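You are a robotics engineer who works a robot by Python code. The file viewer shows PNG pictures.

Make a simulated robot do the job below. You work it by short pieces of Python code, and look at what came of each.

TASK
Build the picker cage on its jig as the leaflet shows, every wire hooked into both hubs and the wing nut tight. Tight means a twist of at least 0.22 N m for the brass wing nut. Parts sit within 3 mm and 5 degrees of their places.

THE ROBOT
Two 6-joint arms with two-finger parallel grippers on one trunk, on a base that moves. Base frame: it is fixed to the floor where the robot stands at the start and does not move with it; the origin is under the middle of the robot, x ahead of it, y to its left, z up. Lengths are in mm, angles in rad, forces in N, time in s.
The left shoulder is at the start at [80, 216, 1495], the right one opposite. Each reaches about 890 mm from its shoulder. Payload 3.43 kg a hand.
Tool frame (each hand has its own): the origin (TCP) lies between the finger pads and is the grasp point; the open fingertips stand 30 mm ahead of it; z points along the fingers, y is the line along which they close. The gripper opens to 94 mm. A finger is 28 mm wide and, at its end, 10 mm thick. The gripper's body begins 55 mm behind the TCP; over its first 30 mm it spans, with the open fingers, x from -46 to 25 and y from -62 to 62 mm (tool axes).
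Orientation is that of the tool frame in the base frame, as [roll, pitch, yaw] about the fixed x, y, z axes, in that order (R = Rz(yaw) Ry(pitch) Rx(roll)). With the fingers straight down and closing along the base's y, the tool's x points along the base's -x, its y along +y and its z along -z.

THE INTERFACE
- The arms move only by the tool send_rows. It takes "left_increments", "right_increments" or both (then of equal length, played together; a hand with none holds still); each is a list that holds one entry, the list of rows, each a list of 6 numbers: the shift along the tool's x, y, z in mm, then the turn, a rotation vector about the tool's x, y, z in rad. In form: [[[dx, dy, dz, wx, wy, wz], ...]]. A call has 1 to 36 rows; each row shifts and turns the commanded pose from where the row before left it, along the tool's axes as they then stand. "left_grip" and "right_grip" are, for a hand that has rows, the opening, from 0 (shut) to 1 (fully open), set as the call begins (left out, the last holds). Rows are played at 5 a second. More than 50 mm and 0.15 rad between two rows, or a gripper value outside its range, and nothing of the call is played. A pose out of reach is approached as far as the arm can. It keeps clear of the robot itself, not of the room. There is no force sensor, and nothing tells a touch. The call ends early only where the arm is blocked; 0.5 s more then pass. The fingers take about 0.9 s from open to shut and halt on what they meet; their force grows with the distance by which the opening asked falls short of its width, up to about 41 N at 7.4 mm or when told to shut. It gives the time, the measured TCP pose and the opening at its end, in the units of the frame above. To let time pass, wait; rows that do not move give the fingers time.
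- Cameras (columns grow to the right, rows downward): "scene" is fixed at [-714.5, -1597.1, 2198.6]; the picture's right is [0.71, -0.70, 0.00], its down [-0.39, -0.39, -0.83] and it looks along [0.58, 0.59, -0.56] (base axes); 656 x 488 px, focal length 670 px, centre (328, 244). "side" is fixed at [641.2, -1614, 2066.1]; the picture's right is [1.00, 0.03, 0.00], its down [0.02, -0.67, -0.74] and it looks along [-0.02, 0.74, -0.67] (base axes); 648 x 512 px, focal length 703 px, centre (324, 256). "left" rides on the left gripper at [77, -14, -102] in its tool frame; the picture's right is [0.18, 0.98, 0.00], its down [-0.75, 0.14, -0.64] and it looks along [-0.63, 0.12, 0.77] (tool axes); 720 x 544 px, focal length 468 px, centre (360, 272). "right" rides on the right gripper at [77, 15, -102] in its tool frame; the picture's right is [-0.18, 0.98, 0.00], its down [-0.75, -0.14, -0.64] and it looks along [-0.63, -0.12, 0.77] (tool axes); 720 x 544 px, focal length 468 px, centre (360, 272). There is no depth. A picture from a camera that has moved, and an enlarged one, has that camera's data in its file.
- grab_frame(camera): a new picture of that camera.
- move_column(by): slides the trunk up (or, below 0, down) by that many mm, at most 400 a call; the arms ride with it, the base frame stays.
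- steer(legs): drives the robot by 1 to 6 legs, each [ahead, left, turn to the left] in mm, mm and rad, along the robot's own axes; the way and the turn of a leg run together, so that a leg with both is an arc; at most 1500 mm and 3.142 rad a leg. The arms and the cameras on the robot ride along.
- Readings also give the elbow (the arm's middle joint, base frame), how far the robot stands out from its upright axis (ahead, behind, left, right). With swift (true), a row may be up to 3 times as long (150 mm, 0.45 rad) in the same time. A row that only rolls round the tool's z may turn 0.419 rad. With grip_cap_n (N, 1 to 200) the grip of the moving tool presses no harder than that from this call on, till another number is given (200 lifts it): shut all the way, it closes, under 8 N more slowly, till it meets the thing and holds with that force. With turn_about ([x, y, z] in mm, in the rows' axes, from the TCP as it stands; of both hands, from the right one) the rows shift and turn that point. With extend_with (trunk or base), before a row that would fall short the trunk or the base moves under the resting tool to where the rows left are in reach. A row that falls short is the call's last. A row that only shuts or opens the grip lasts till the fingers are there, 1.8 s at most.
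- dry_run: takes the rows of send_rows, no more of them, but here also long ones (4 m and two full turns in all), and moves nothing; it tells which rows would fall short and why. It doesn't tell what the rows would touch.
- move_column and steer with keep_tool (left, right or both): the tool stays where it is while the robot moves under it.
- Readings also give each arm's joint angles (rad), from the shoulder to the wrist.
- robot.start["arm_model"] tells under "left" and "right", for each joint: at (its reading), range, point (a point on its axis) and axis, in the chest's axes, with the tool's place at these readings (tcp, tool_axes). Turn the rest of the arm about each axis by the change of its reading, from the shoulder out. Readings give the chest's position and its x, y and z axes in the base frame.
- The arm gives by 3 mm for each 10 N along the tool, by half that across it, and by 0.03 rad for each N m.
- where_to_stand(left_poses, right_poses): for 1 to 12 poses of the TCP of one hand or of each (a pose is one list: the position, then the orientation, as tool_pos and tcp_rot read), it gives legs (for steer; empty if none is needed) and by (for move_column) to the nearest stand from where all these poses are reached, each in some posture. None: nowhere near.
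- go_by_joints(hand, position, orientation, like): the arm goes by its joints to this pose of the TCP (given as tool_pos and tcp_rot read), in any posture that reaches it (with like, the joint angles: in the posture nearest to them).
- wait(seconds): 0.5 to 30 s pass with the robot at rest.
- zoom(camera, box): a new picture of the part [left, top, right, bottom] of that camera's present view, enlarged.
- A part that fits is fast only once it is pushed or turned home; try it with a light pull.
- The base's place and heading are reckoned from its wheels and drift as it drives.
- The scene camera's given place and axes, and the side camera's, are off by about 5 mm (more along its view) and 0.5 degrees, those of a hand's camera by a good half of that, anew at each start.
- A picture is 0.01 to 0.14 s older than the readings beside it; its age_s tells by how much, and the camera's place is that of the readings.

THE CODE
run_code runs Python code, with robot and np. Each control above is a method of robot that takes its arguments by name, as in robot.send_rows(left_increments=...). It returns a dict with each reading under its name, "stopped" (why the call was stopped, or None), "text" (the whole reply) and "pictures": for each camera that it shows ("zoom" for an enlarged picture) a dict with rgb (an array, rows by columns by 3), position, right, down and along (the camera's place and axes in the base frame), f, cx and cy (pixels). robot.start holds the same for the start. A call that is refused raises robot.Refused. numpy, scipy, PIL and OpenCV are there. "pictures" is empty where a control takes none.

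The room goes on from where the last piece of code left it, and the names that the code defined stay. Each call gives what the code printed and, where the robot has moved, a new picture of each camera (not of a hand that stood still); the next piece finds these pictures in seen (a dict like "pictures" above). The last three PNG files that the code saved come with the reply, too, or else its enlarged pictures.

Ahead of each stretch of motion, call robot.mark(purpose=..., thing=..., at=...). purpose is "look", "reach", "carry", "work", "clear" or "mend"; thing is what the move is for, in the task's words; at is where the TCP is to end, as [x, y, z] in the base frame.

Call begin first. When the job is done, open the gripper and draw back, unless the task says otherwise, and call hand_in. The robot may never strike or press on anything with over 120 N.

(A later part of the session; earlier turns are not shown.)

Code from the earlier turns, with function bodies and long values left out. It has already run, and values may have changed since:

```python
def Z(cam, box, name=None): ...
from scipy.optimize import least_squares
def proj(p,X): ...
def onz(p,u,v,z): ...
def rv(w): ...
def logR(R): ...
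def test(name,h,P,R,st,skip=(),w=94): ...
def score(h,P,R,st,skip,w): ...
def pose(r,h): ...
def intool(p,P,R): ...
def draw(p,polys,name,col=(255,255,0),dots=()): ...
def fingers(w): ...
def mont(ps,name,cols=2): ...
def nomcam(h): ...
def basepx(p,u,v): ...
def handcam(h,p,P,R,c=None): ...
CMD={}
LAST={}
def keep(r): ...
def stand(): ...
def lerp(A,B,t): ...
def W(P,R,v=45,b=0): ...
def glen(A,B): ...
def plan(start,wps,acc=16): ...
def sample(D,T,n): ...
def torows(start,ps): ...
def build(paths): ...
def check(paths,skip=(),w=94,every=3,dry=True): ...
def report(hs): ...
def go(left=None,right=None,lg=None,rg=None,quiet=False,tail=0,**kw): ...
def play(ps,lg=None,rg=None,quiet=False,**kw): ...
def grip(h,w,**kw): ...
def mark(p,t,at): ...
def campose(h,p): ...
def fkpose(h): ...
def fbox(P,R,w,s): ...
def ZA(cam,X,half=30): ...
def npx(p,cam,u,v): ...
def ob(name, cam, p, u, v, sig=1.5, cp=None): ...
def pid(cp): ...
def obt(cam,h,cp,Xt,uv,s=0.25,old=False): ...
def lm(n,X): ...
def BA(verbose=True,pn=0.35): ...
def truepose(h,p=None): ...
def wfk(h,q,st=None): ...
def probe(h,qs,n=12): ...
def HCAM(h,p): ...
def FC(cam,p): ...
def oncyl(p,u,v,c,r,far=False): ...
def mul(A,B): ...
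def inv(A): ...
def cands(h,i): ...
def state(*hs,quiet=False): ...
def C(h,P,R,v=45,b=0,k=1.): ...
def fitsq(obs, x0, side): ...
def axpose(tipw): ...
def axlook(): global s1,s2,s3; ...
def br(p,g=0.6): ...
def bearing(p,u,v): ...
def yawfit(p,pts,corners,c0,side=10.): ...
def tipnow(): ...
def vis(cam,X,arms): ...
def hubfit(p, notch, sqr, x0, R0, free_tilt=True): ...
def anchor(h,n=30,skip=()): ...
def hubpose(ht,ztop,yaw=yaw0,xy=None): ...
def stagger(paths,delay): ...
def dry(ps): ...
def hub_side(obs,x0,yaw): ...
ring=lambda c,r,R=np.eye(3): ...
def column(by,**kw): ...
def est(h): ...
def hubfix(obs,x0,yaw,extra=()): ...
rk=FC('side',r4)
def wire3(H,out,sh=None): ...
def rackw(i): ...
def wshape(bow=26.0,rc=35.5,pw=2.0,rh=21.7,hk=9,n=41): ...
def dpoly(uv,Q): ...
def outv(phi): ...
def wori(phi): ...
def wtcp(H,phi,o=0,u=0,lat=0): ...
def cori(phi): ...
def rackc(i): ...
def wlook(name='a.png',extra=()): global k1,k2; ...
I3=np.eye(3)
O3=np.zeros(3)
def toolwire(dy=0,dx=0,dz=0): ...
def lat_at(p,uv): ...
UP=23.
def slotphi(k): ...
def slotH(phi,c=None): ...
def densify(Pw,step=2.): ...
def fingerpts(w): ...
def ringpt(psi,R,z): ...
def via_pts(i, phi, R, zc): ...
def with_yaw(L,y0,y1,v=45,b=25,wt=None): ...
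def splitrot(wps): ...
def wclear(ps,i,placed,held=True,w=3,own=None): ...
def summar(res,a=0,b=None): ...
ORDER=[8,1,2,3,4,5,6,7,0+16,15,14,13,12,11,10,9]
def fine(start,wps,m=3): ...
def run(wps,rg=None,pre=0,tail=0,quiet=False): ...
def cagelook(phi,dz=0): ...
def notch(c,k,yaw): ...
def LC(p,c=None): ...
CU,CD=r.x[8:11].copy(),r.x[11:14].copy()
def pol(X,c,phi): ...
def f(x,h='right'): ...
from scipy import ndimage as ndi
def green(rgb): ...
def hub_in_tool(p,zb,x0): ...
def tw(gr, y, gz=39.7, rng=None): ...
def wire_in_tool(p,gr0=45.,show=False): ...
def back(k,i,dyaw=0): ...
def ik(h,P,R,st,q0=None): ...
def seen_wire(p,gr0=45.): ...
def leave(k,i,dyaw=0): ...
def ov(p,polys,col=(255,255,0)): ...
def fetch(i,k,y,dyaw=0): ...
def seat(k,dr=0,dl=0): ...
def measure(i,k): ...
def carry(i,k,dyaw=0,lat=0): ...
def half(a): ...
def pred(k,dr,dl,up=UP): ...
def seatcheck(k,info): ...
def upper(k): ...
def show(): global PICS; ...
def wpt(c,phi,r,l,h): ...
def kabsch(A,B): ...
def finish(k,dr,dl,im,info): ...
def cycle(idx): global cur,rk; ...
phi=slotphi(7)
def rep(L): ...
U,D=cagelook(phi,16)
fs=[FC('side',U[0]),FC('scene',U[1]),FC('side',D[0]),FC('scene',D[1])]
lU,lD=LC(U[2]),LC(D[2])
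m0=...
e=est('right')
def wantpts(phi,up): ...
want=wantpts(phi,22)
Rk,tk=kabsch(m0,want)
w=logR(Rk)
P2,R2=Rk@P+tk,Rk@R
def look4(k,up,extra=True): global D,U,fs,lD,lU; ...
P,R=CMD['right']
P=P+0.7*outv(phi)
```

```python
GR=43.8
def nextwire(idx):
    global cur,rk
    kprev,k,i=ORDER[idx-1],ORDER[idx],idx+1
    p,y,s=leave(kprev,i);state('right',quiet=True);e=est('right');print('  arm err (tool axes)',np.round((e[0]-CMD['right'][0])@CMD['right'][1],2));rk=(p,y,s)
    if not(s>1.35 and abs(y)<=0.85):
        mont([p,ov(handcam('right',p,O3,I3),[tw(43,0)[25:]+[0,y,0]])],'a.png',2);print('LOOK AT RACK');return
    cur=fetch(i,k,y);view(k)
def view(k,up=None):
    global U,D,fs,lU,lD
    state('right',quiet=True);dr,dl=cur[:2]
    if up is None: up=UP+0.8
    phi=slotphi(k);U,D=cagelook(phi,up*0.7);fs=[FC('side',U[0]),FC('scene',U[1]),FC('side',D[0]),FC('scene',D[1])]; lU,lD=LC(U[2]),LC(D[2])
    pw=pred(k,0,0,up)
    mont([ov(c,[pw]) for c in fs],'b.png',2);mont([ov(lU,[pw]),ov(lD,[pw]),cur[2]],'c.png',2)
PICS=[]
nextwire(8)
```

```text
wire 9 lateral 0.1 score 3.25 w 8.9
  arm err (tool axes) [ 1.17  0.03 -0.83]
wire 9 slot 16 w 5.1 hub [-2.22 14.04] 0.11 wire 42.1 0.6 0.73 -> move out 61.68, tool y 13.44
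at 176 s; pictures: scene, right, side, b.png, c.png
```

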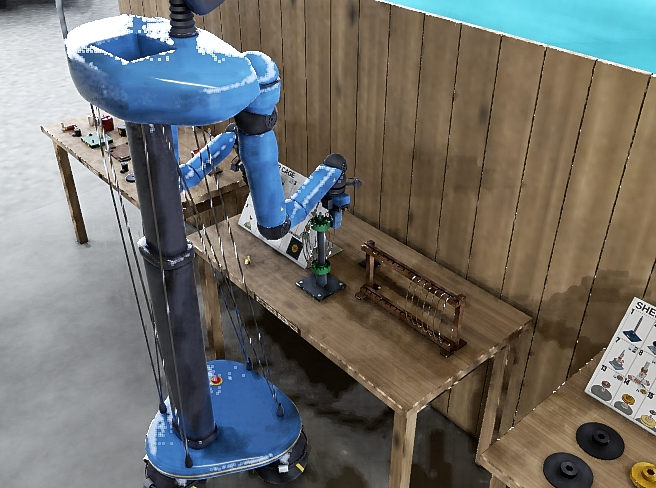

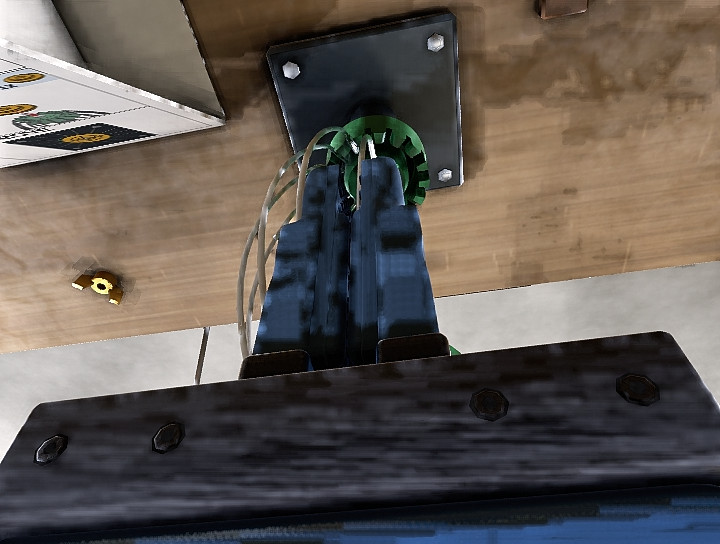

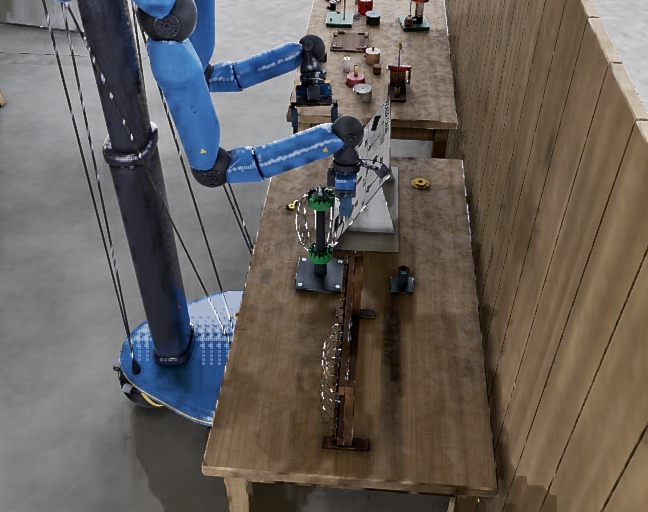

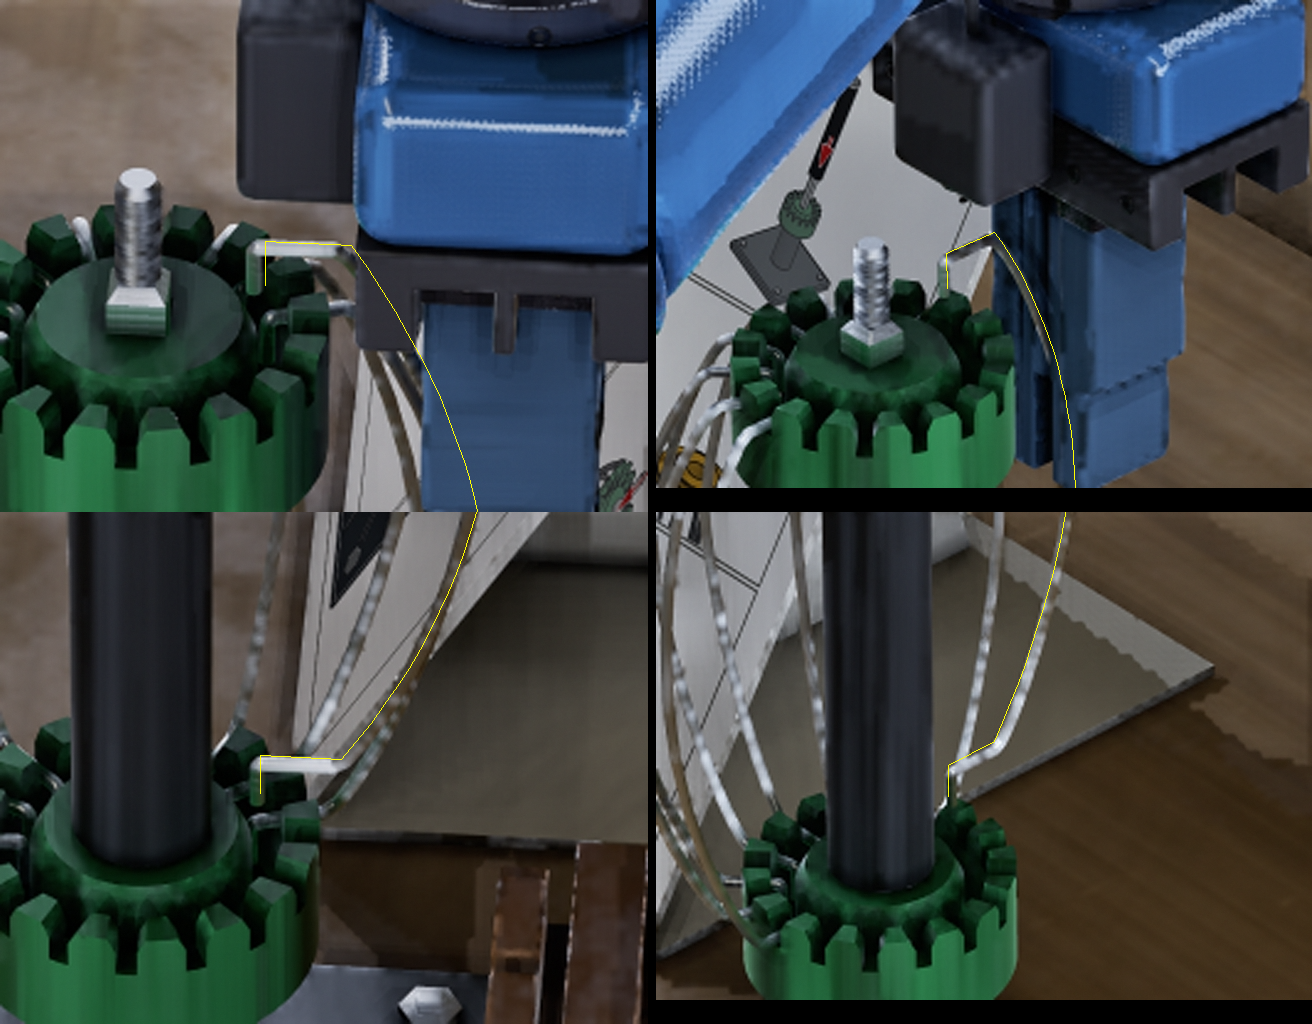

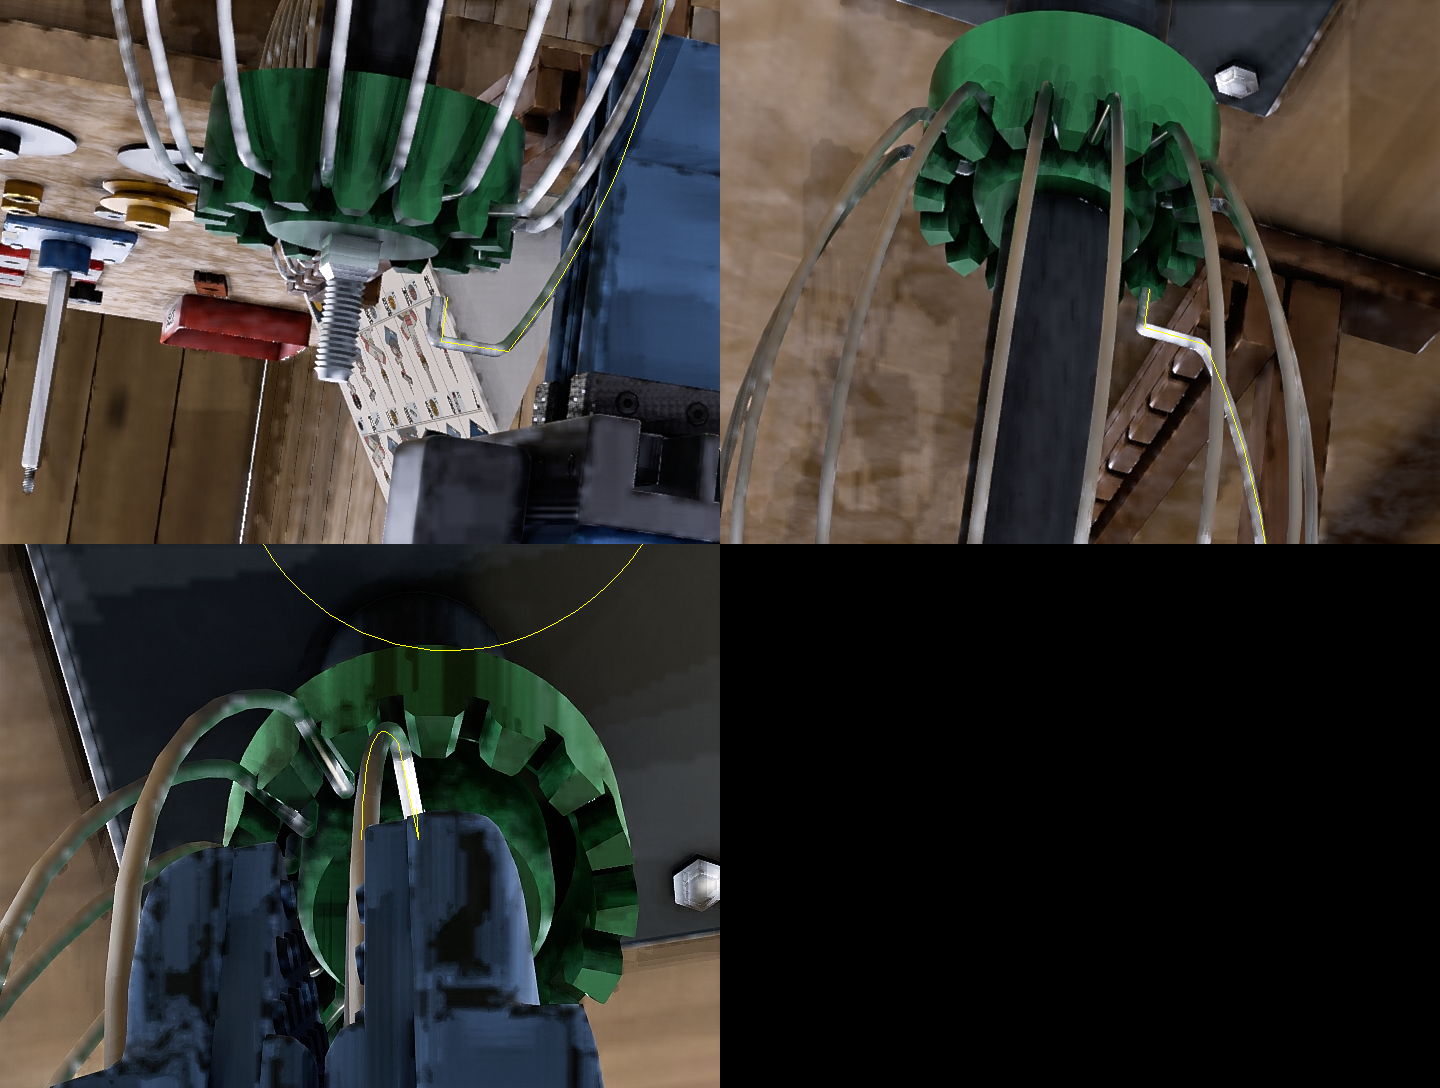

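```python
phi=slotphi(16)
m0=rep([('U hook end',[(fs[0],254,293),(fs[1],288,295),(lU,440,295)],CU),('U hook corner',[(fs[0],255,247),(fs[1],288,260),(lU,436,340)],CU),('U outer',[(fs[0],343,250),(fs[1],335,240),(lU,503,350)],CU),
 ('D outer',[(fs[2],343,253),(fs[3],341,236),(lD,483,347)],CD),('D hook corner',[(fs[2],257,252),(fs[3],296,258),(lD,423,329)],CD),('D hook end',[(fs[2],257,293),(lD,428,290)],CD)])
def hub_in_tool(p,zb,x0):
    q=handcam('right',p,O3,I3);f=ndi.gaussian_filter(p['rgb'].astype(float),(1,1,0));g_=(green(p['rgb'])>0.13)&(f[...,1]-f[...,0]>11);g_=ndi.binary_opening(g_,np.ones((3,3)))
    C0=proj(q,np.array(ring([x0[0],x0[1],zb],32)));u0,u1=C0[:,0].min(),C0[:,0].max();g_[:max(0,int(C0[:,1].min()-45))]=0;pts=[]
    for u in range(int(u0+0.13*(u1-u0)),int(u1-0.13*(u1-u0)),3):
        vs=np.nonzero(g_[:,u])[0]
        if len(vs): pts.append(onz(q,u+.5,vs[0],zb)[:2])
    pts=np.array(pts);r=least_squares(lambda c:np.linalg.norm(pts-c,axis=1)-31.8,x0,loss='cauchy',f_scale=0.25,bounds=([x0[0]-9,-8],[x0[0]+9,8]))
    return r.x,float(np.mean(np.abs(r.fun)<0.4))
cur=measure(9,16);mont([cur[2]],'a.png',1)
```

```text
U hook end [20.01 -0.82 14.22] [0.38, 0.21, 0.25]
U hook corner [20.2  -0.64 23.49] [0.41, 0.02, 0.4]
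U outer [34.6  -0.38 23.25] [0.17, 0.33, 0.35]
D outer [36.23 -1.66 24.  ] [0.39, 0.31, 0.19]
D hook corner [21.8  -1.82 23.86] [0.46, 0.26, 0.28]
D hook end [21.76 -2.02 14.29] [0.35, 0.35]
wire 9 slot 16 w 5.1 hub [-63.26  -0.64] 0.88 wire 42.1 0.6 0.73 -> move out 0.64, tool y -1.24
at 176 s; pictures: a.png
```

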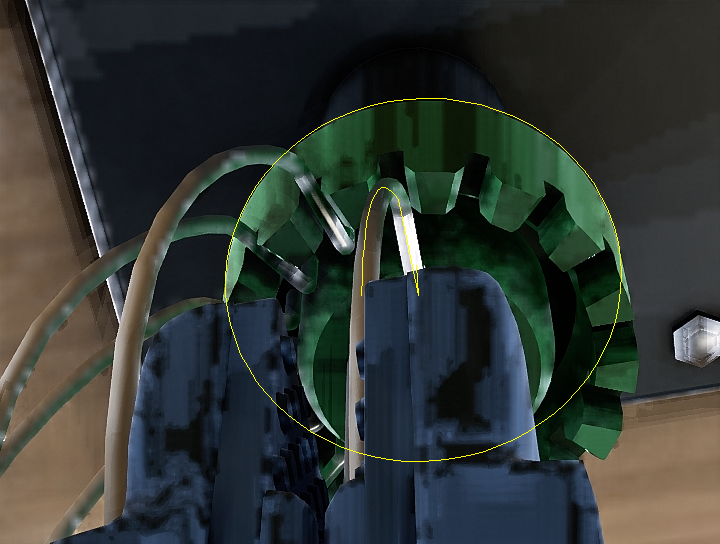

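```python
def seatK(k,m0,yawgain=0.5):
    phi=slotphi(k);up=float(np.mean([pol(m0[1],CU,phi)[2],pol(m0[2],CU,phi)[2],pol(m0[3],CD,phi)[2]-.4,pol(m0[4],CD,phi)[2]-.4]));want=wantpts(phi,up)
    Rk,tk=kabsch(m0,want);w=logR(Rk);w[2]*=yawgain;Rk=rv(w);tk=want.mean(0)-Rk@m0.mean(0)
    P,R=CMD['right'];P2,R2=Rk@P+tk,Rk@R;print('  up %.1f'%up,'turn',np.round(np.degrees(w),1),'shift',np.round((P2-P)@R,1))
    run([W(P2+[0,0,-4],R2,4,1.5),W(P2+[0,0,-up+4.5],R2,5),W(P2+[0,0,-up-1.2],R2,3)],quiet=True);state('right',quiet=True);dz=est('right')[0][2]-CMD['right'][0][2];print('  seated; dz',round(dz,1),'w',LAST['right_grip_width']);return dz
seatK(16,m0);ok,p=seatcheck(16,cur[3]);print(ok)
look4(16,0)
```

```text
up 23.5 turn [ 0.4  0.5 -0.5] shift [ 1.4 -0.5  0.3]
  seated; dz 3.3 w 5.1
  check hub [-63.7   2.3] 0.92 wire 41.7 0.9 rel -0.2 1.4
True
at 178 s; pictures: scene, right, side, b.png, c.png
```

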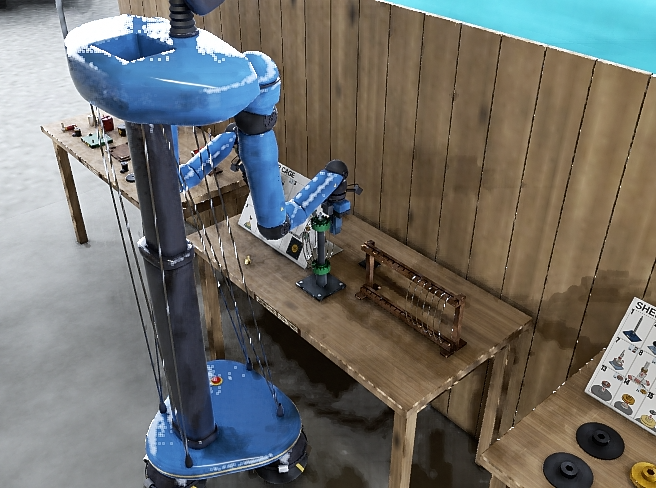

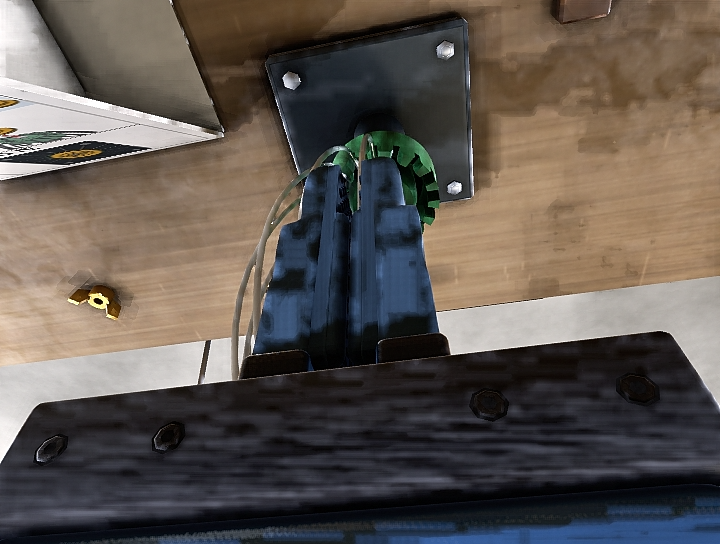

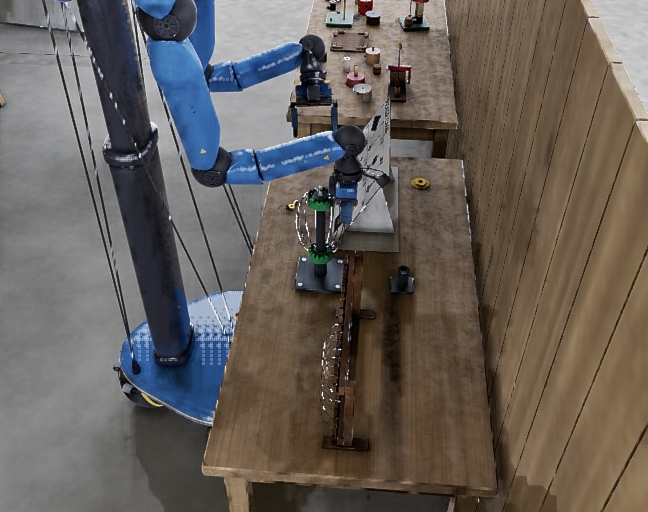

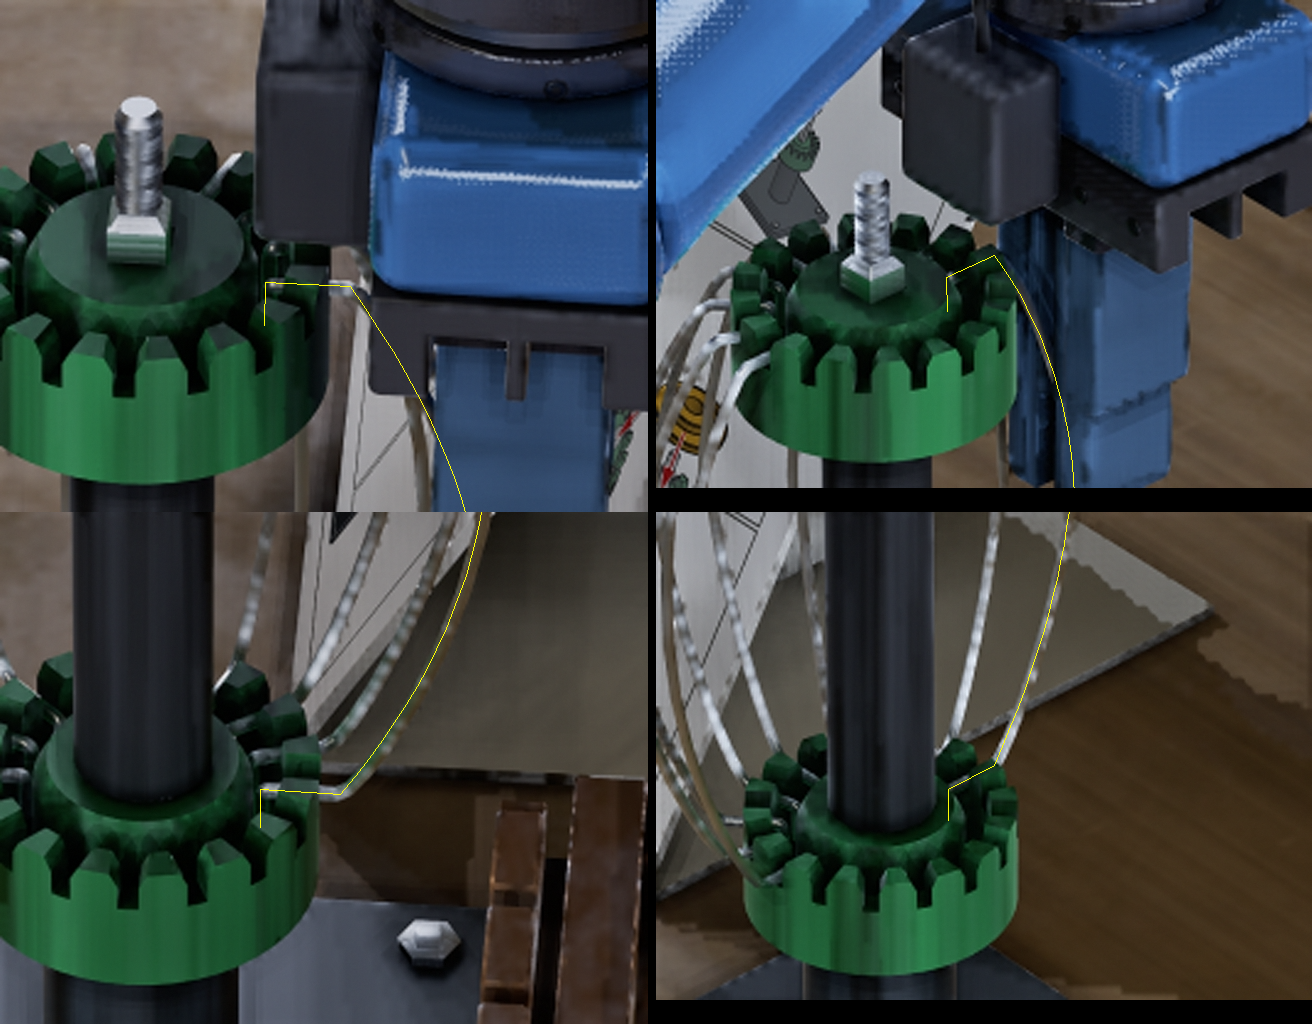

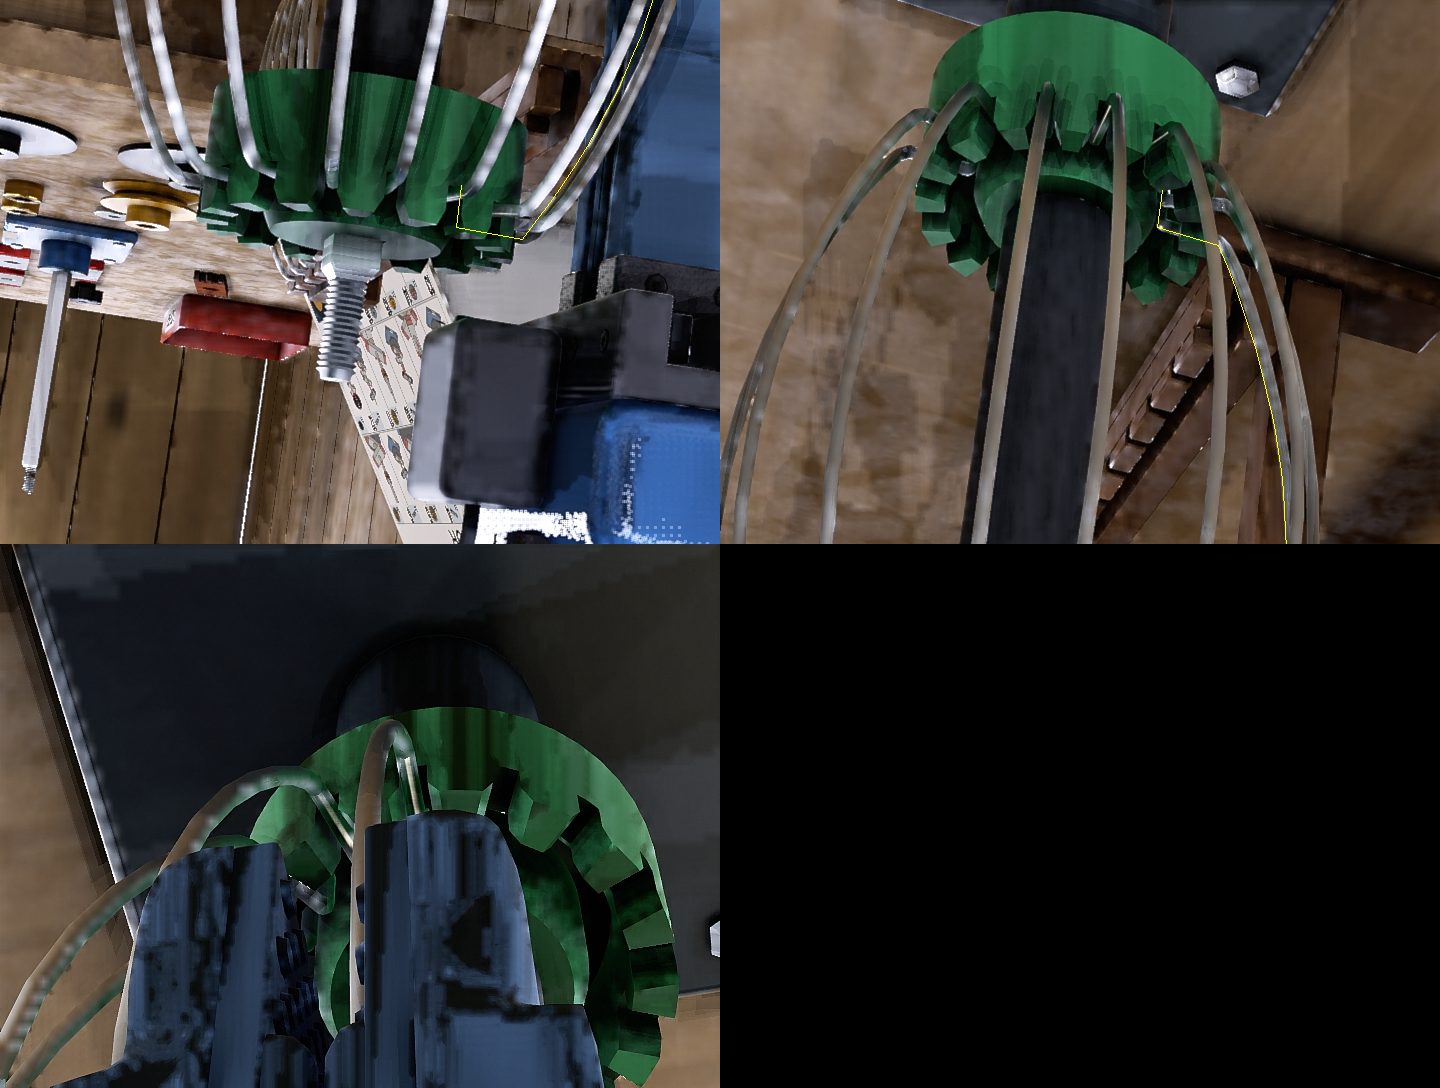

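```python
OUT=-0.6
nextwire(9)
```

```text
wire 10 lateral -0.8 score 2.77 w 8.4
  arm err (tool axes) [-0.65 -0.06 -1.1 ]
wire 10 slot 15 w 5.3 hub [-65.01  -0.74] 0.98 wire 43.3 0.9 0.69 -> move out 0.09, tool y -1.64
at 192 s; pictures: scene, right, side, b.png, c.png
```

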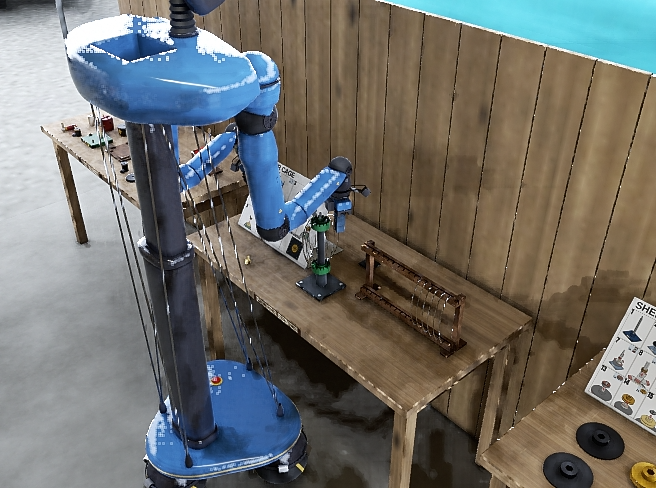

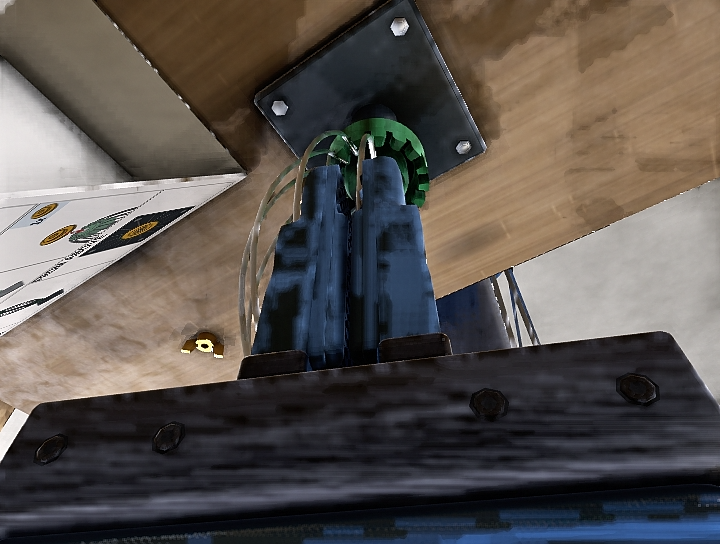

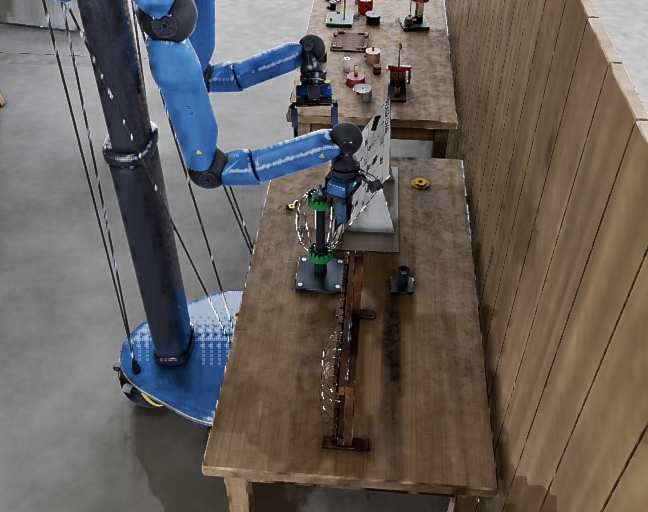

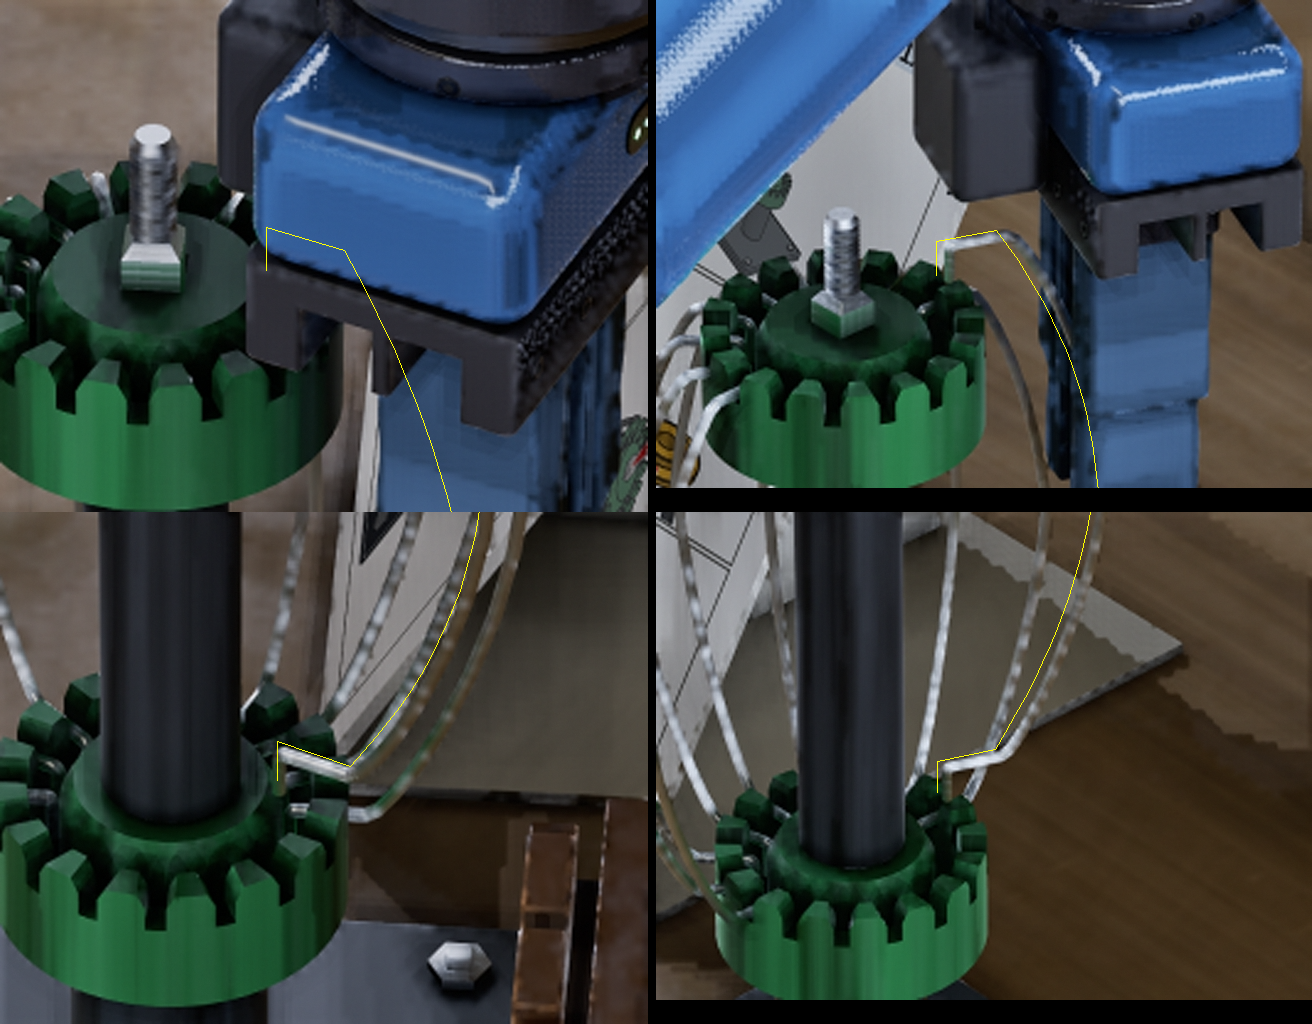

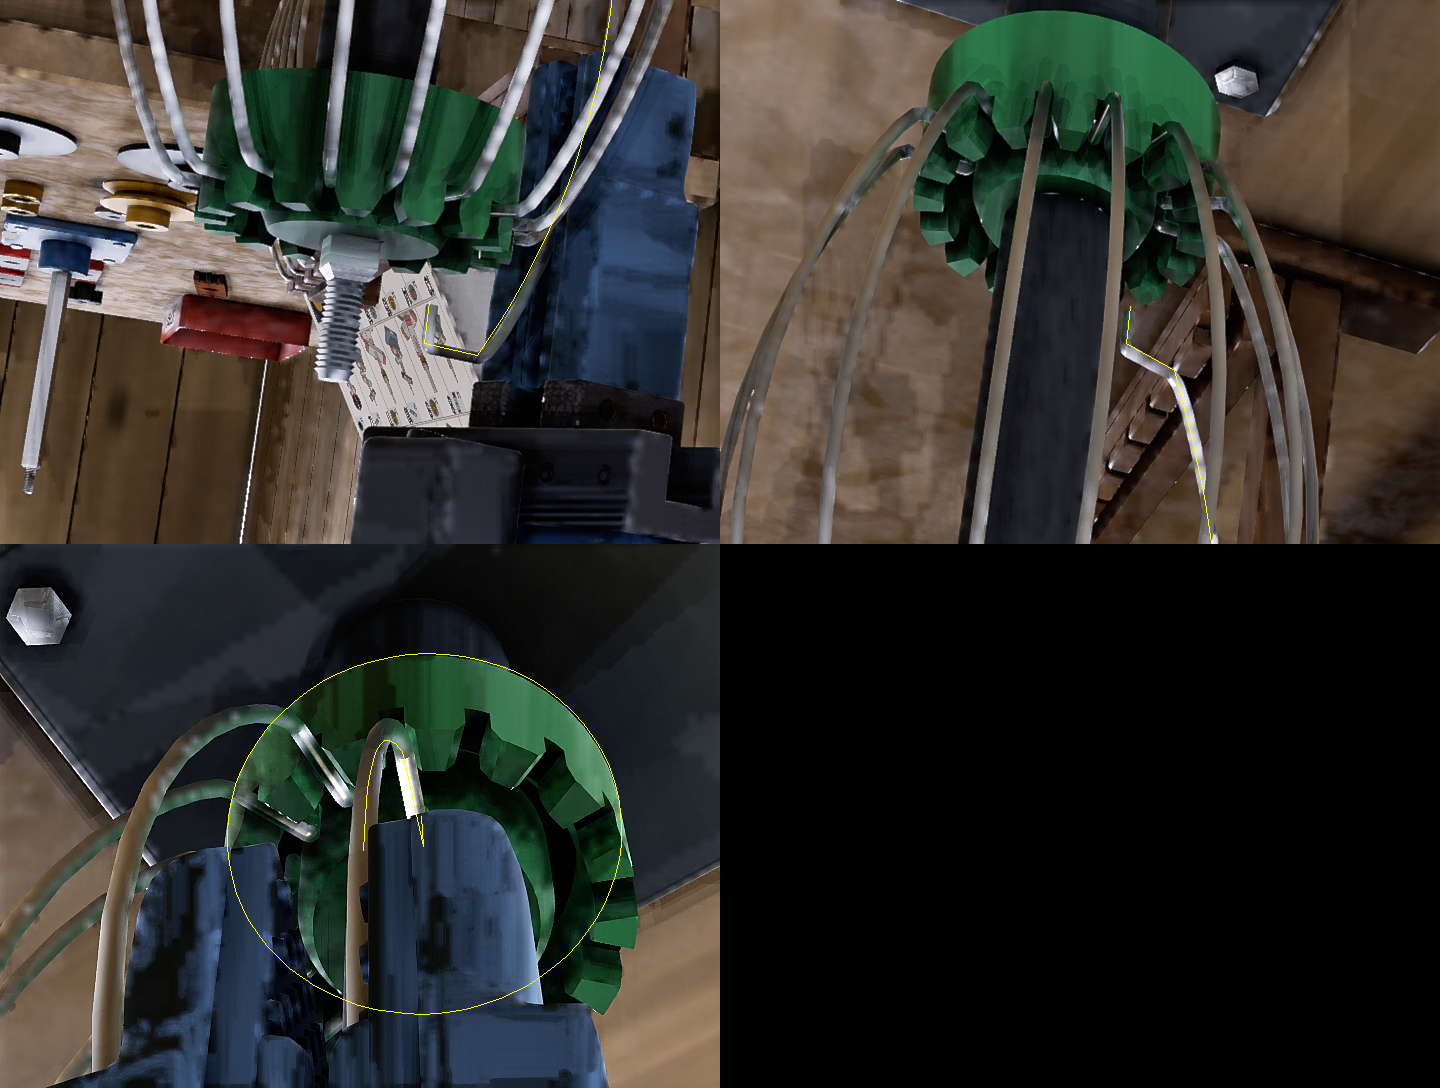

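```python
phi=slotphi(15)
m0=rep([('U hook end',[(fs[1],293,281),(lU,435,307)],CU),('U hook corner',[(fs[1],293,246),(lU,430,349)],CU),('U outer',[(fs[1],353,236),(lU,485,359)],CU),
 ('D outer',[(fs[2],353,264),(fs[3],349,244),(lD,455,377)],CD),('D hook corner',[(fs[2],281,240),(fs[3],291,256),(lD,406,351)],CD),('D hook end',[(fs[2],279,283),(fs[3],291,288),(lD,412,312)],CD)])
def sane(m0,k,tol=3.6):
    phi=slotphi(k);a=np.array([pol(X,CU if j<3 else CD,phi) for j,X in enumerate(m0)]);d=a[:,:2]-[[21.9,0],[21.9,0],[36.3,0],[36.3,0],[21.9,0],[21.9,0]]
    assert np.abs(d).max()<tol and 20.5<a[1:5,2].mean()<26,d
sane(m0,15);seatK(15,m0);ok,p=seatcheck(15,cur[3]);print(ok)
look4(15,0)
```

```text
U hook end [24.2  -1.99 14.92] [0.49, 0.49]
U hook corner [24.24 -1.81 23.95] [0.44, 0.44]
U outer [38.63 -1.42 23.54] [0.49, 0.49]
D outer [38.12 -2.33 24.05] [0.3, 0.27, 0.17]
D hook corner [23.83 -2.47 24.09] [0.26, 0.31, 0.09]
D hook end [23.86 -2.55 14.55] [0.28, 0.06, 0.28]
  up 23.7 turn [ 0.1 -0.2 -0.6] shift [-2.2 -1.5 -0.1]
  seated; dz 3.0 w 5.3
  check hub [-64.3   2.5] 0.9 wire 43.1 1.2 rel 0.6 1.3
True
at 193 s; pictures: scene, right, side, b.png, c.png
```

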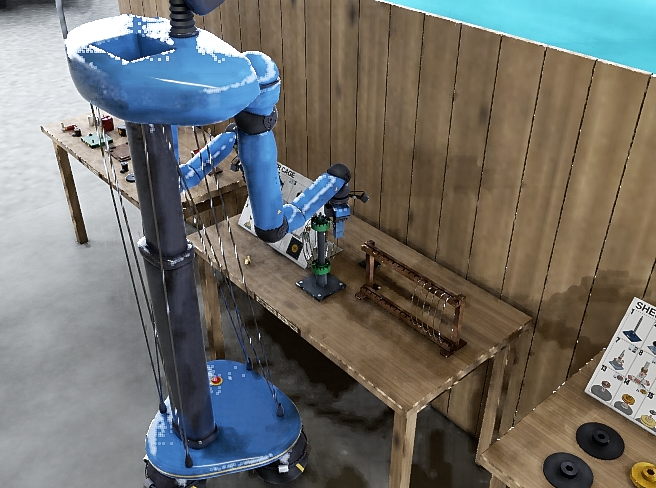

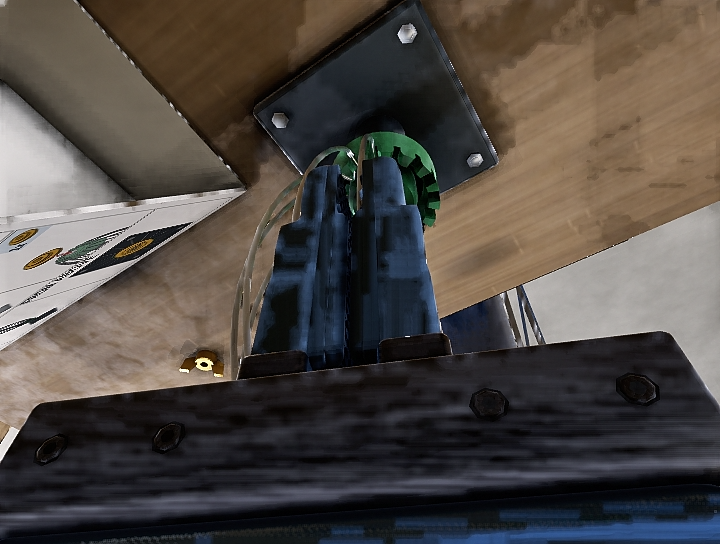

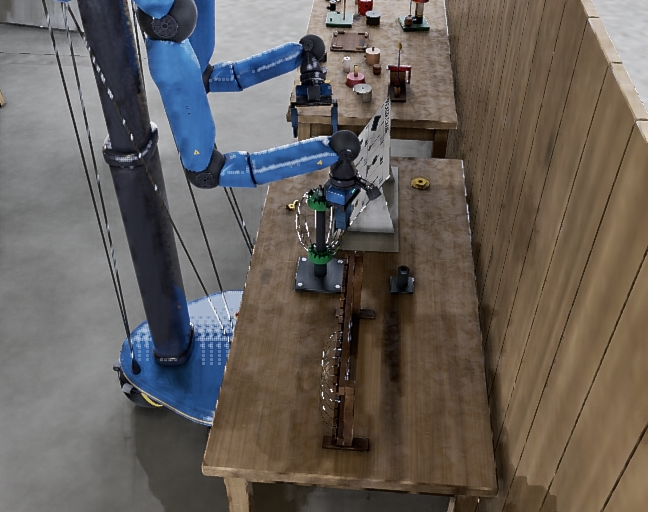

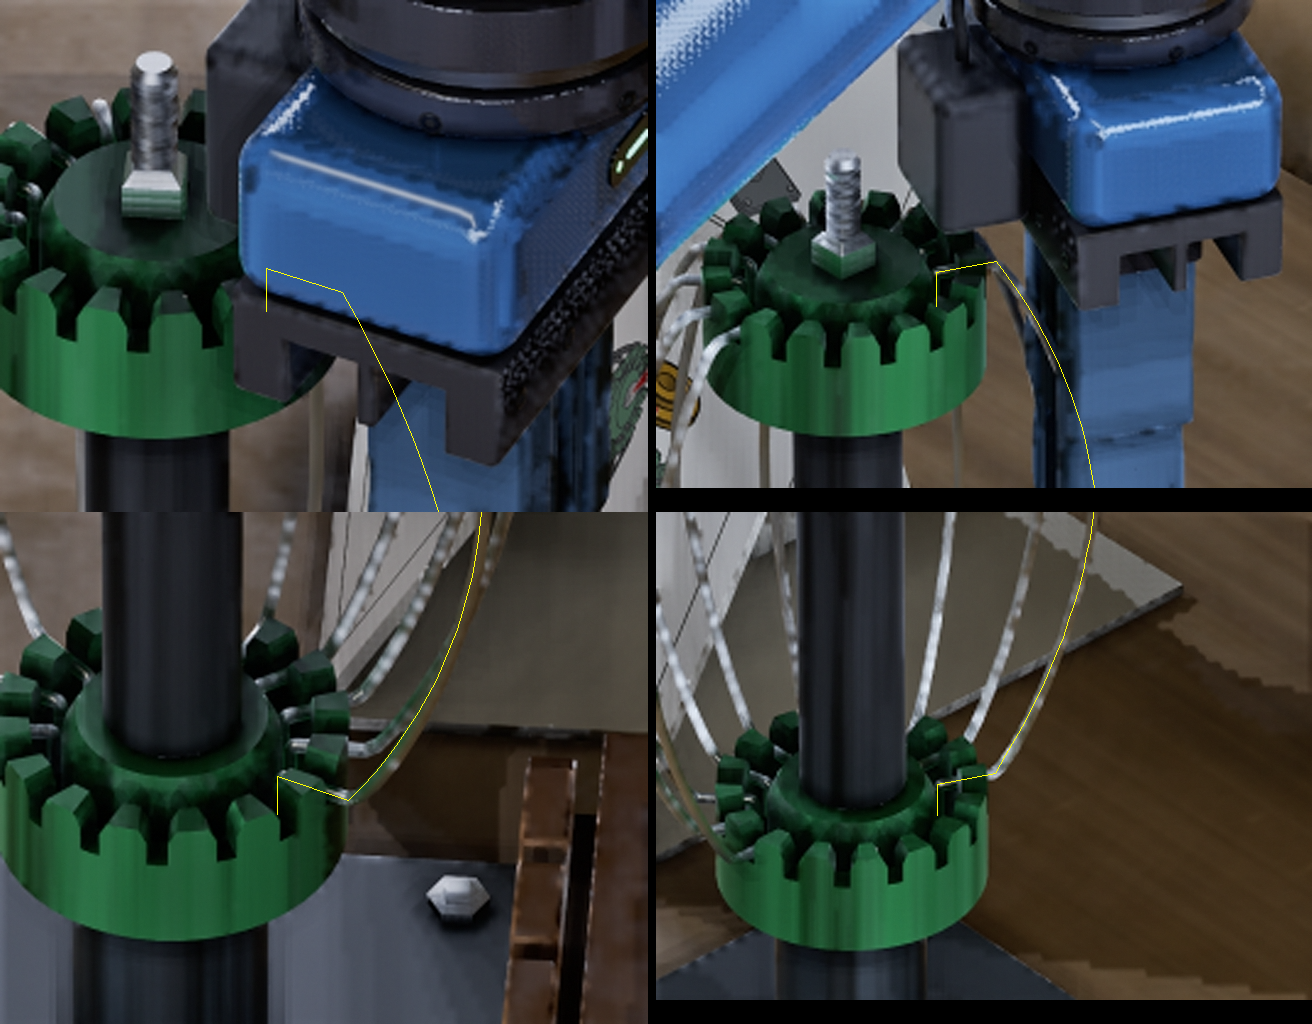

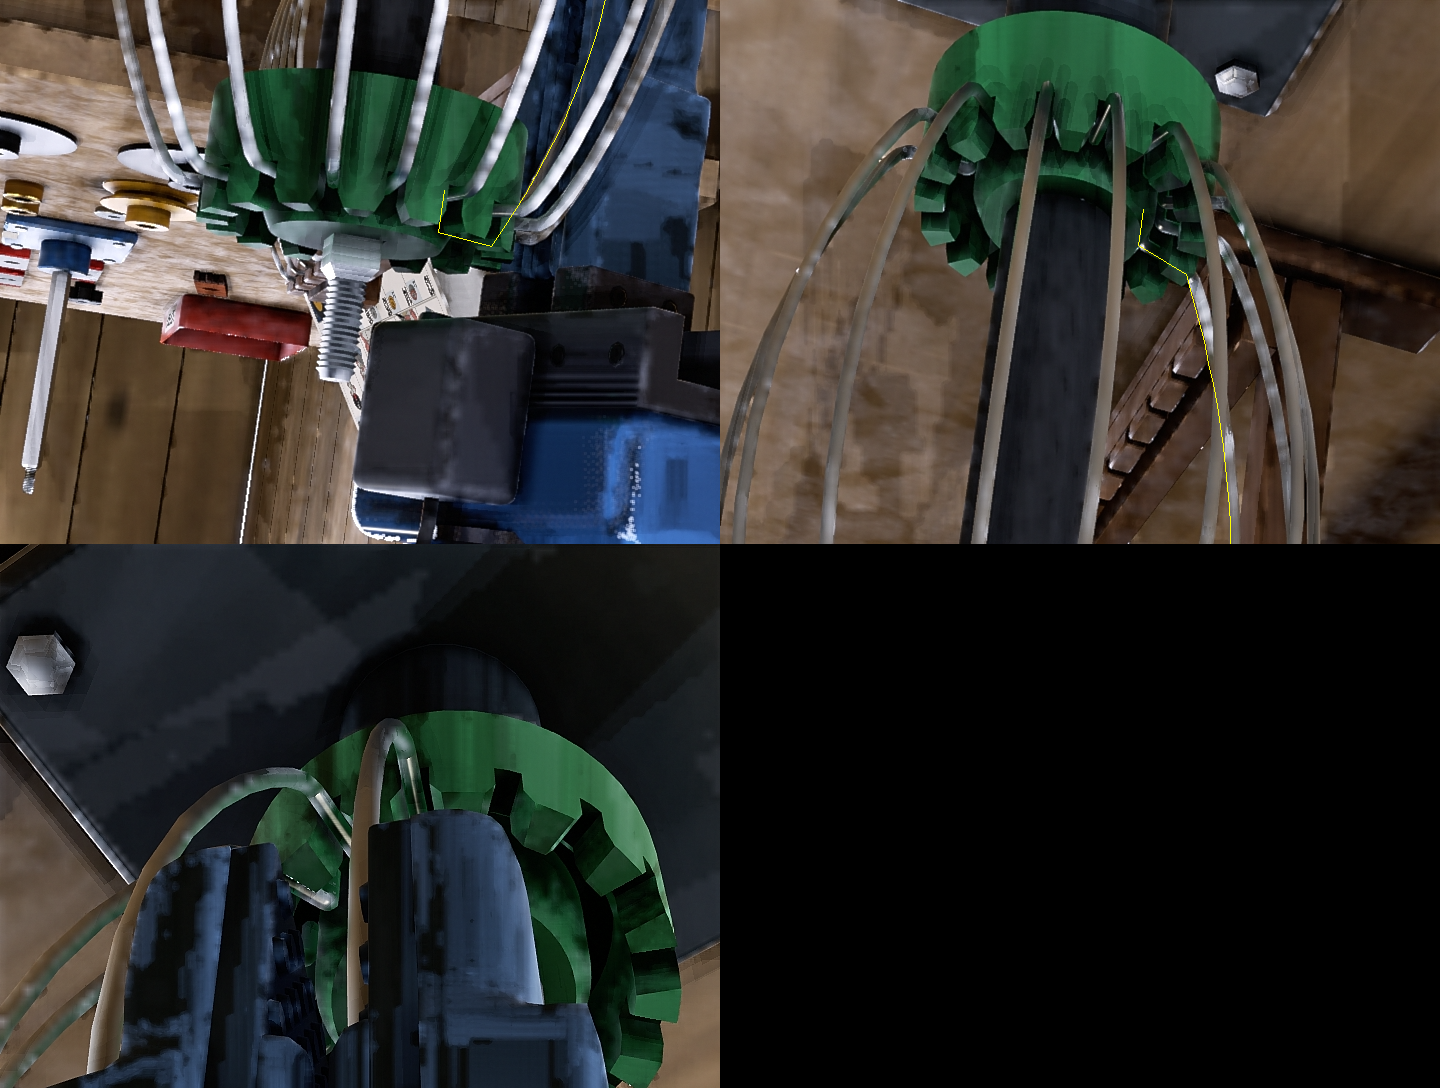

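```python
OUT=-1.3
nextwire(10)
```

```text
wire 11 lateral 1.9 score 2.58 w 9.1
  arm err (tool axes) [ 1.6   0.6  -0.44]
LOOK AT RACK
at 200 s; pictures: scene, right, side, a.png
```

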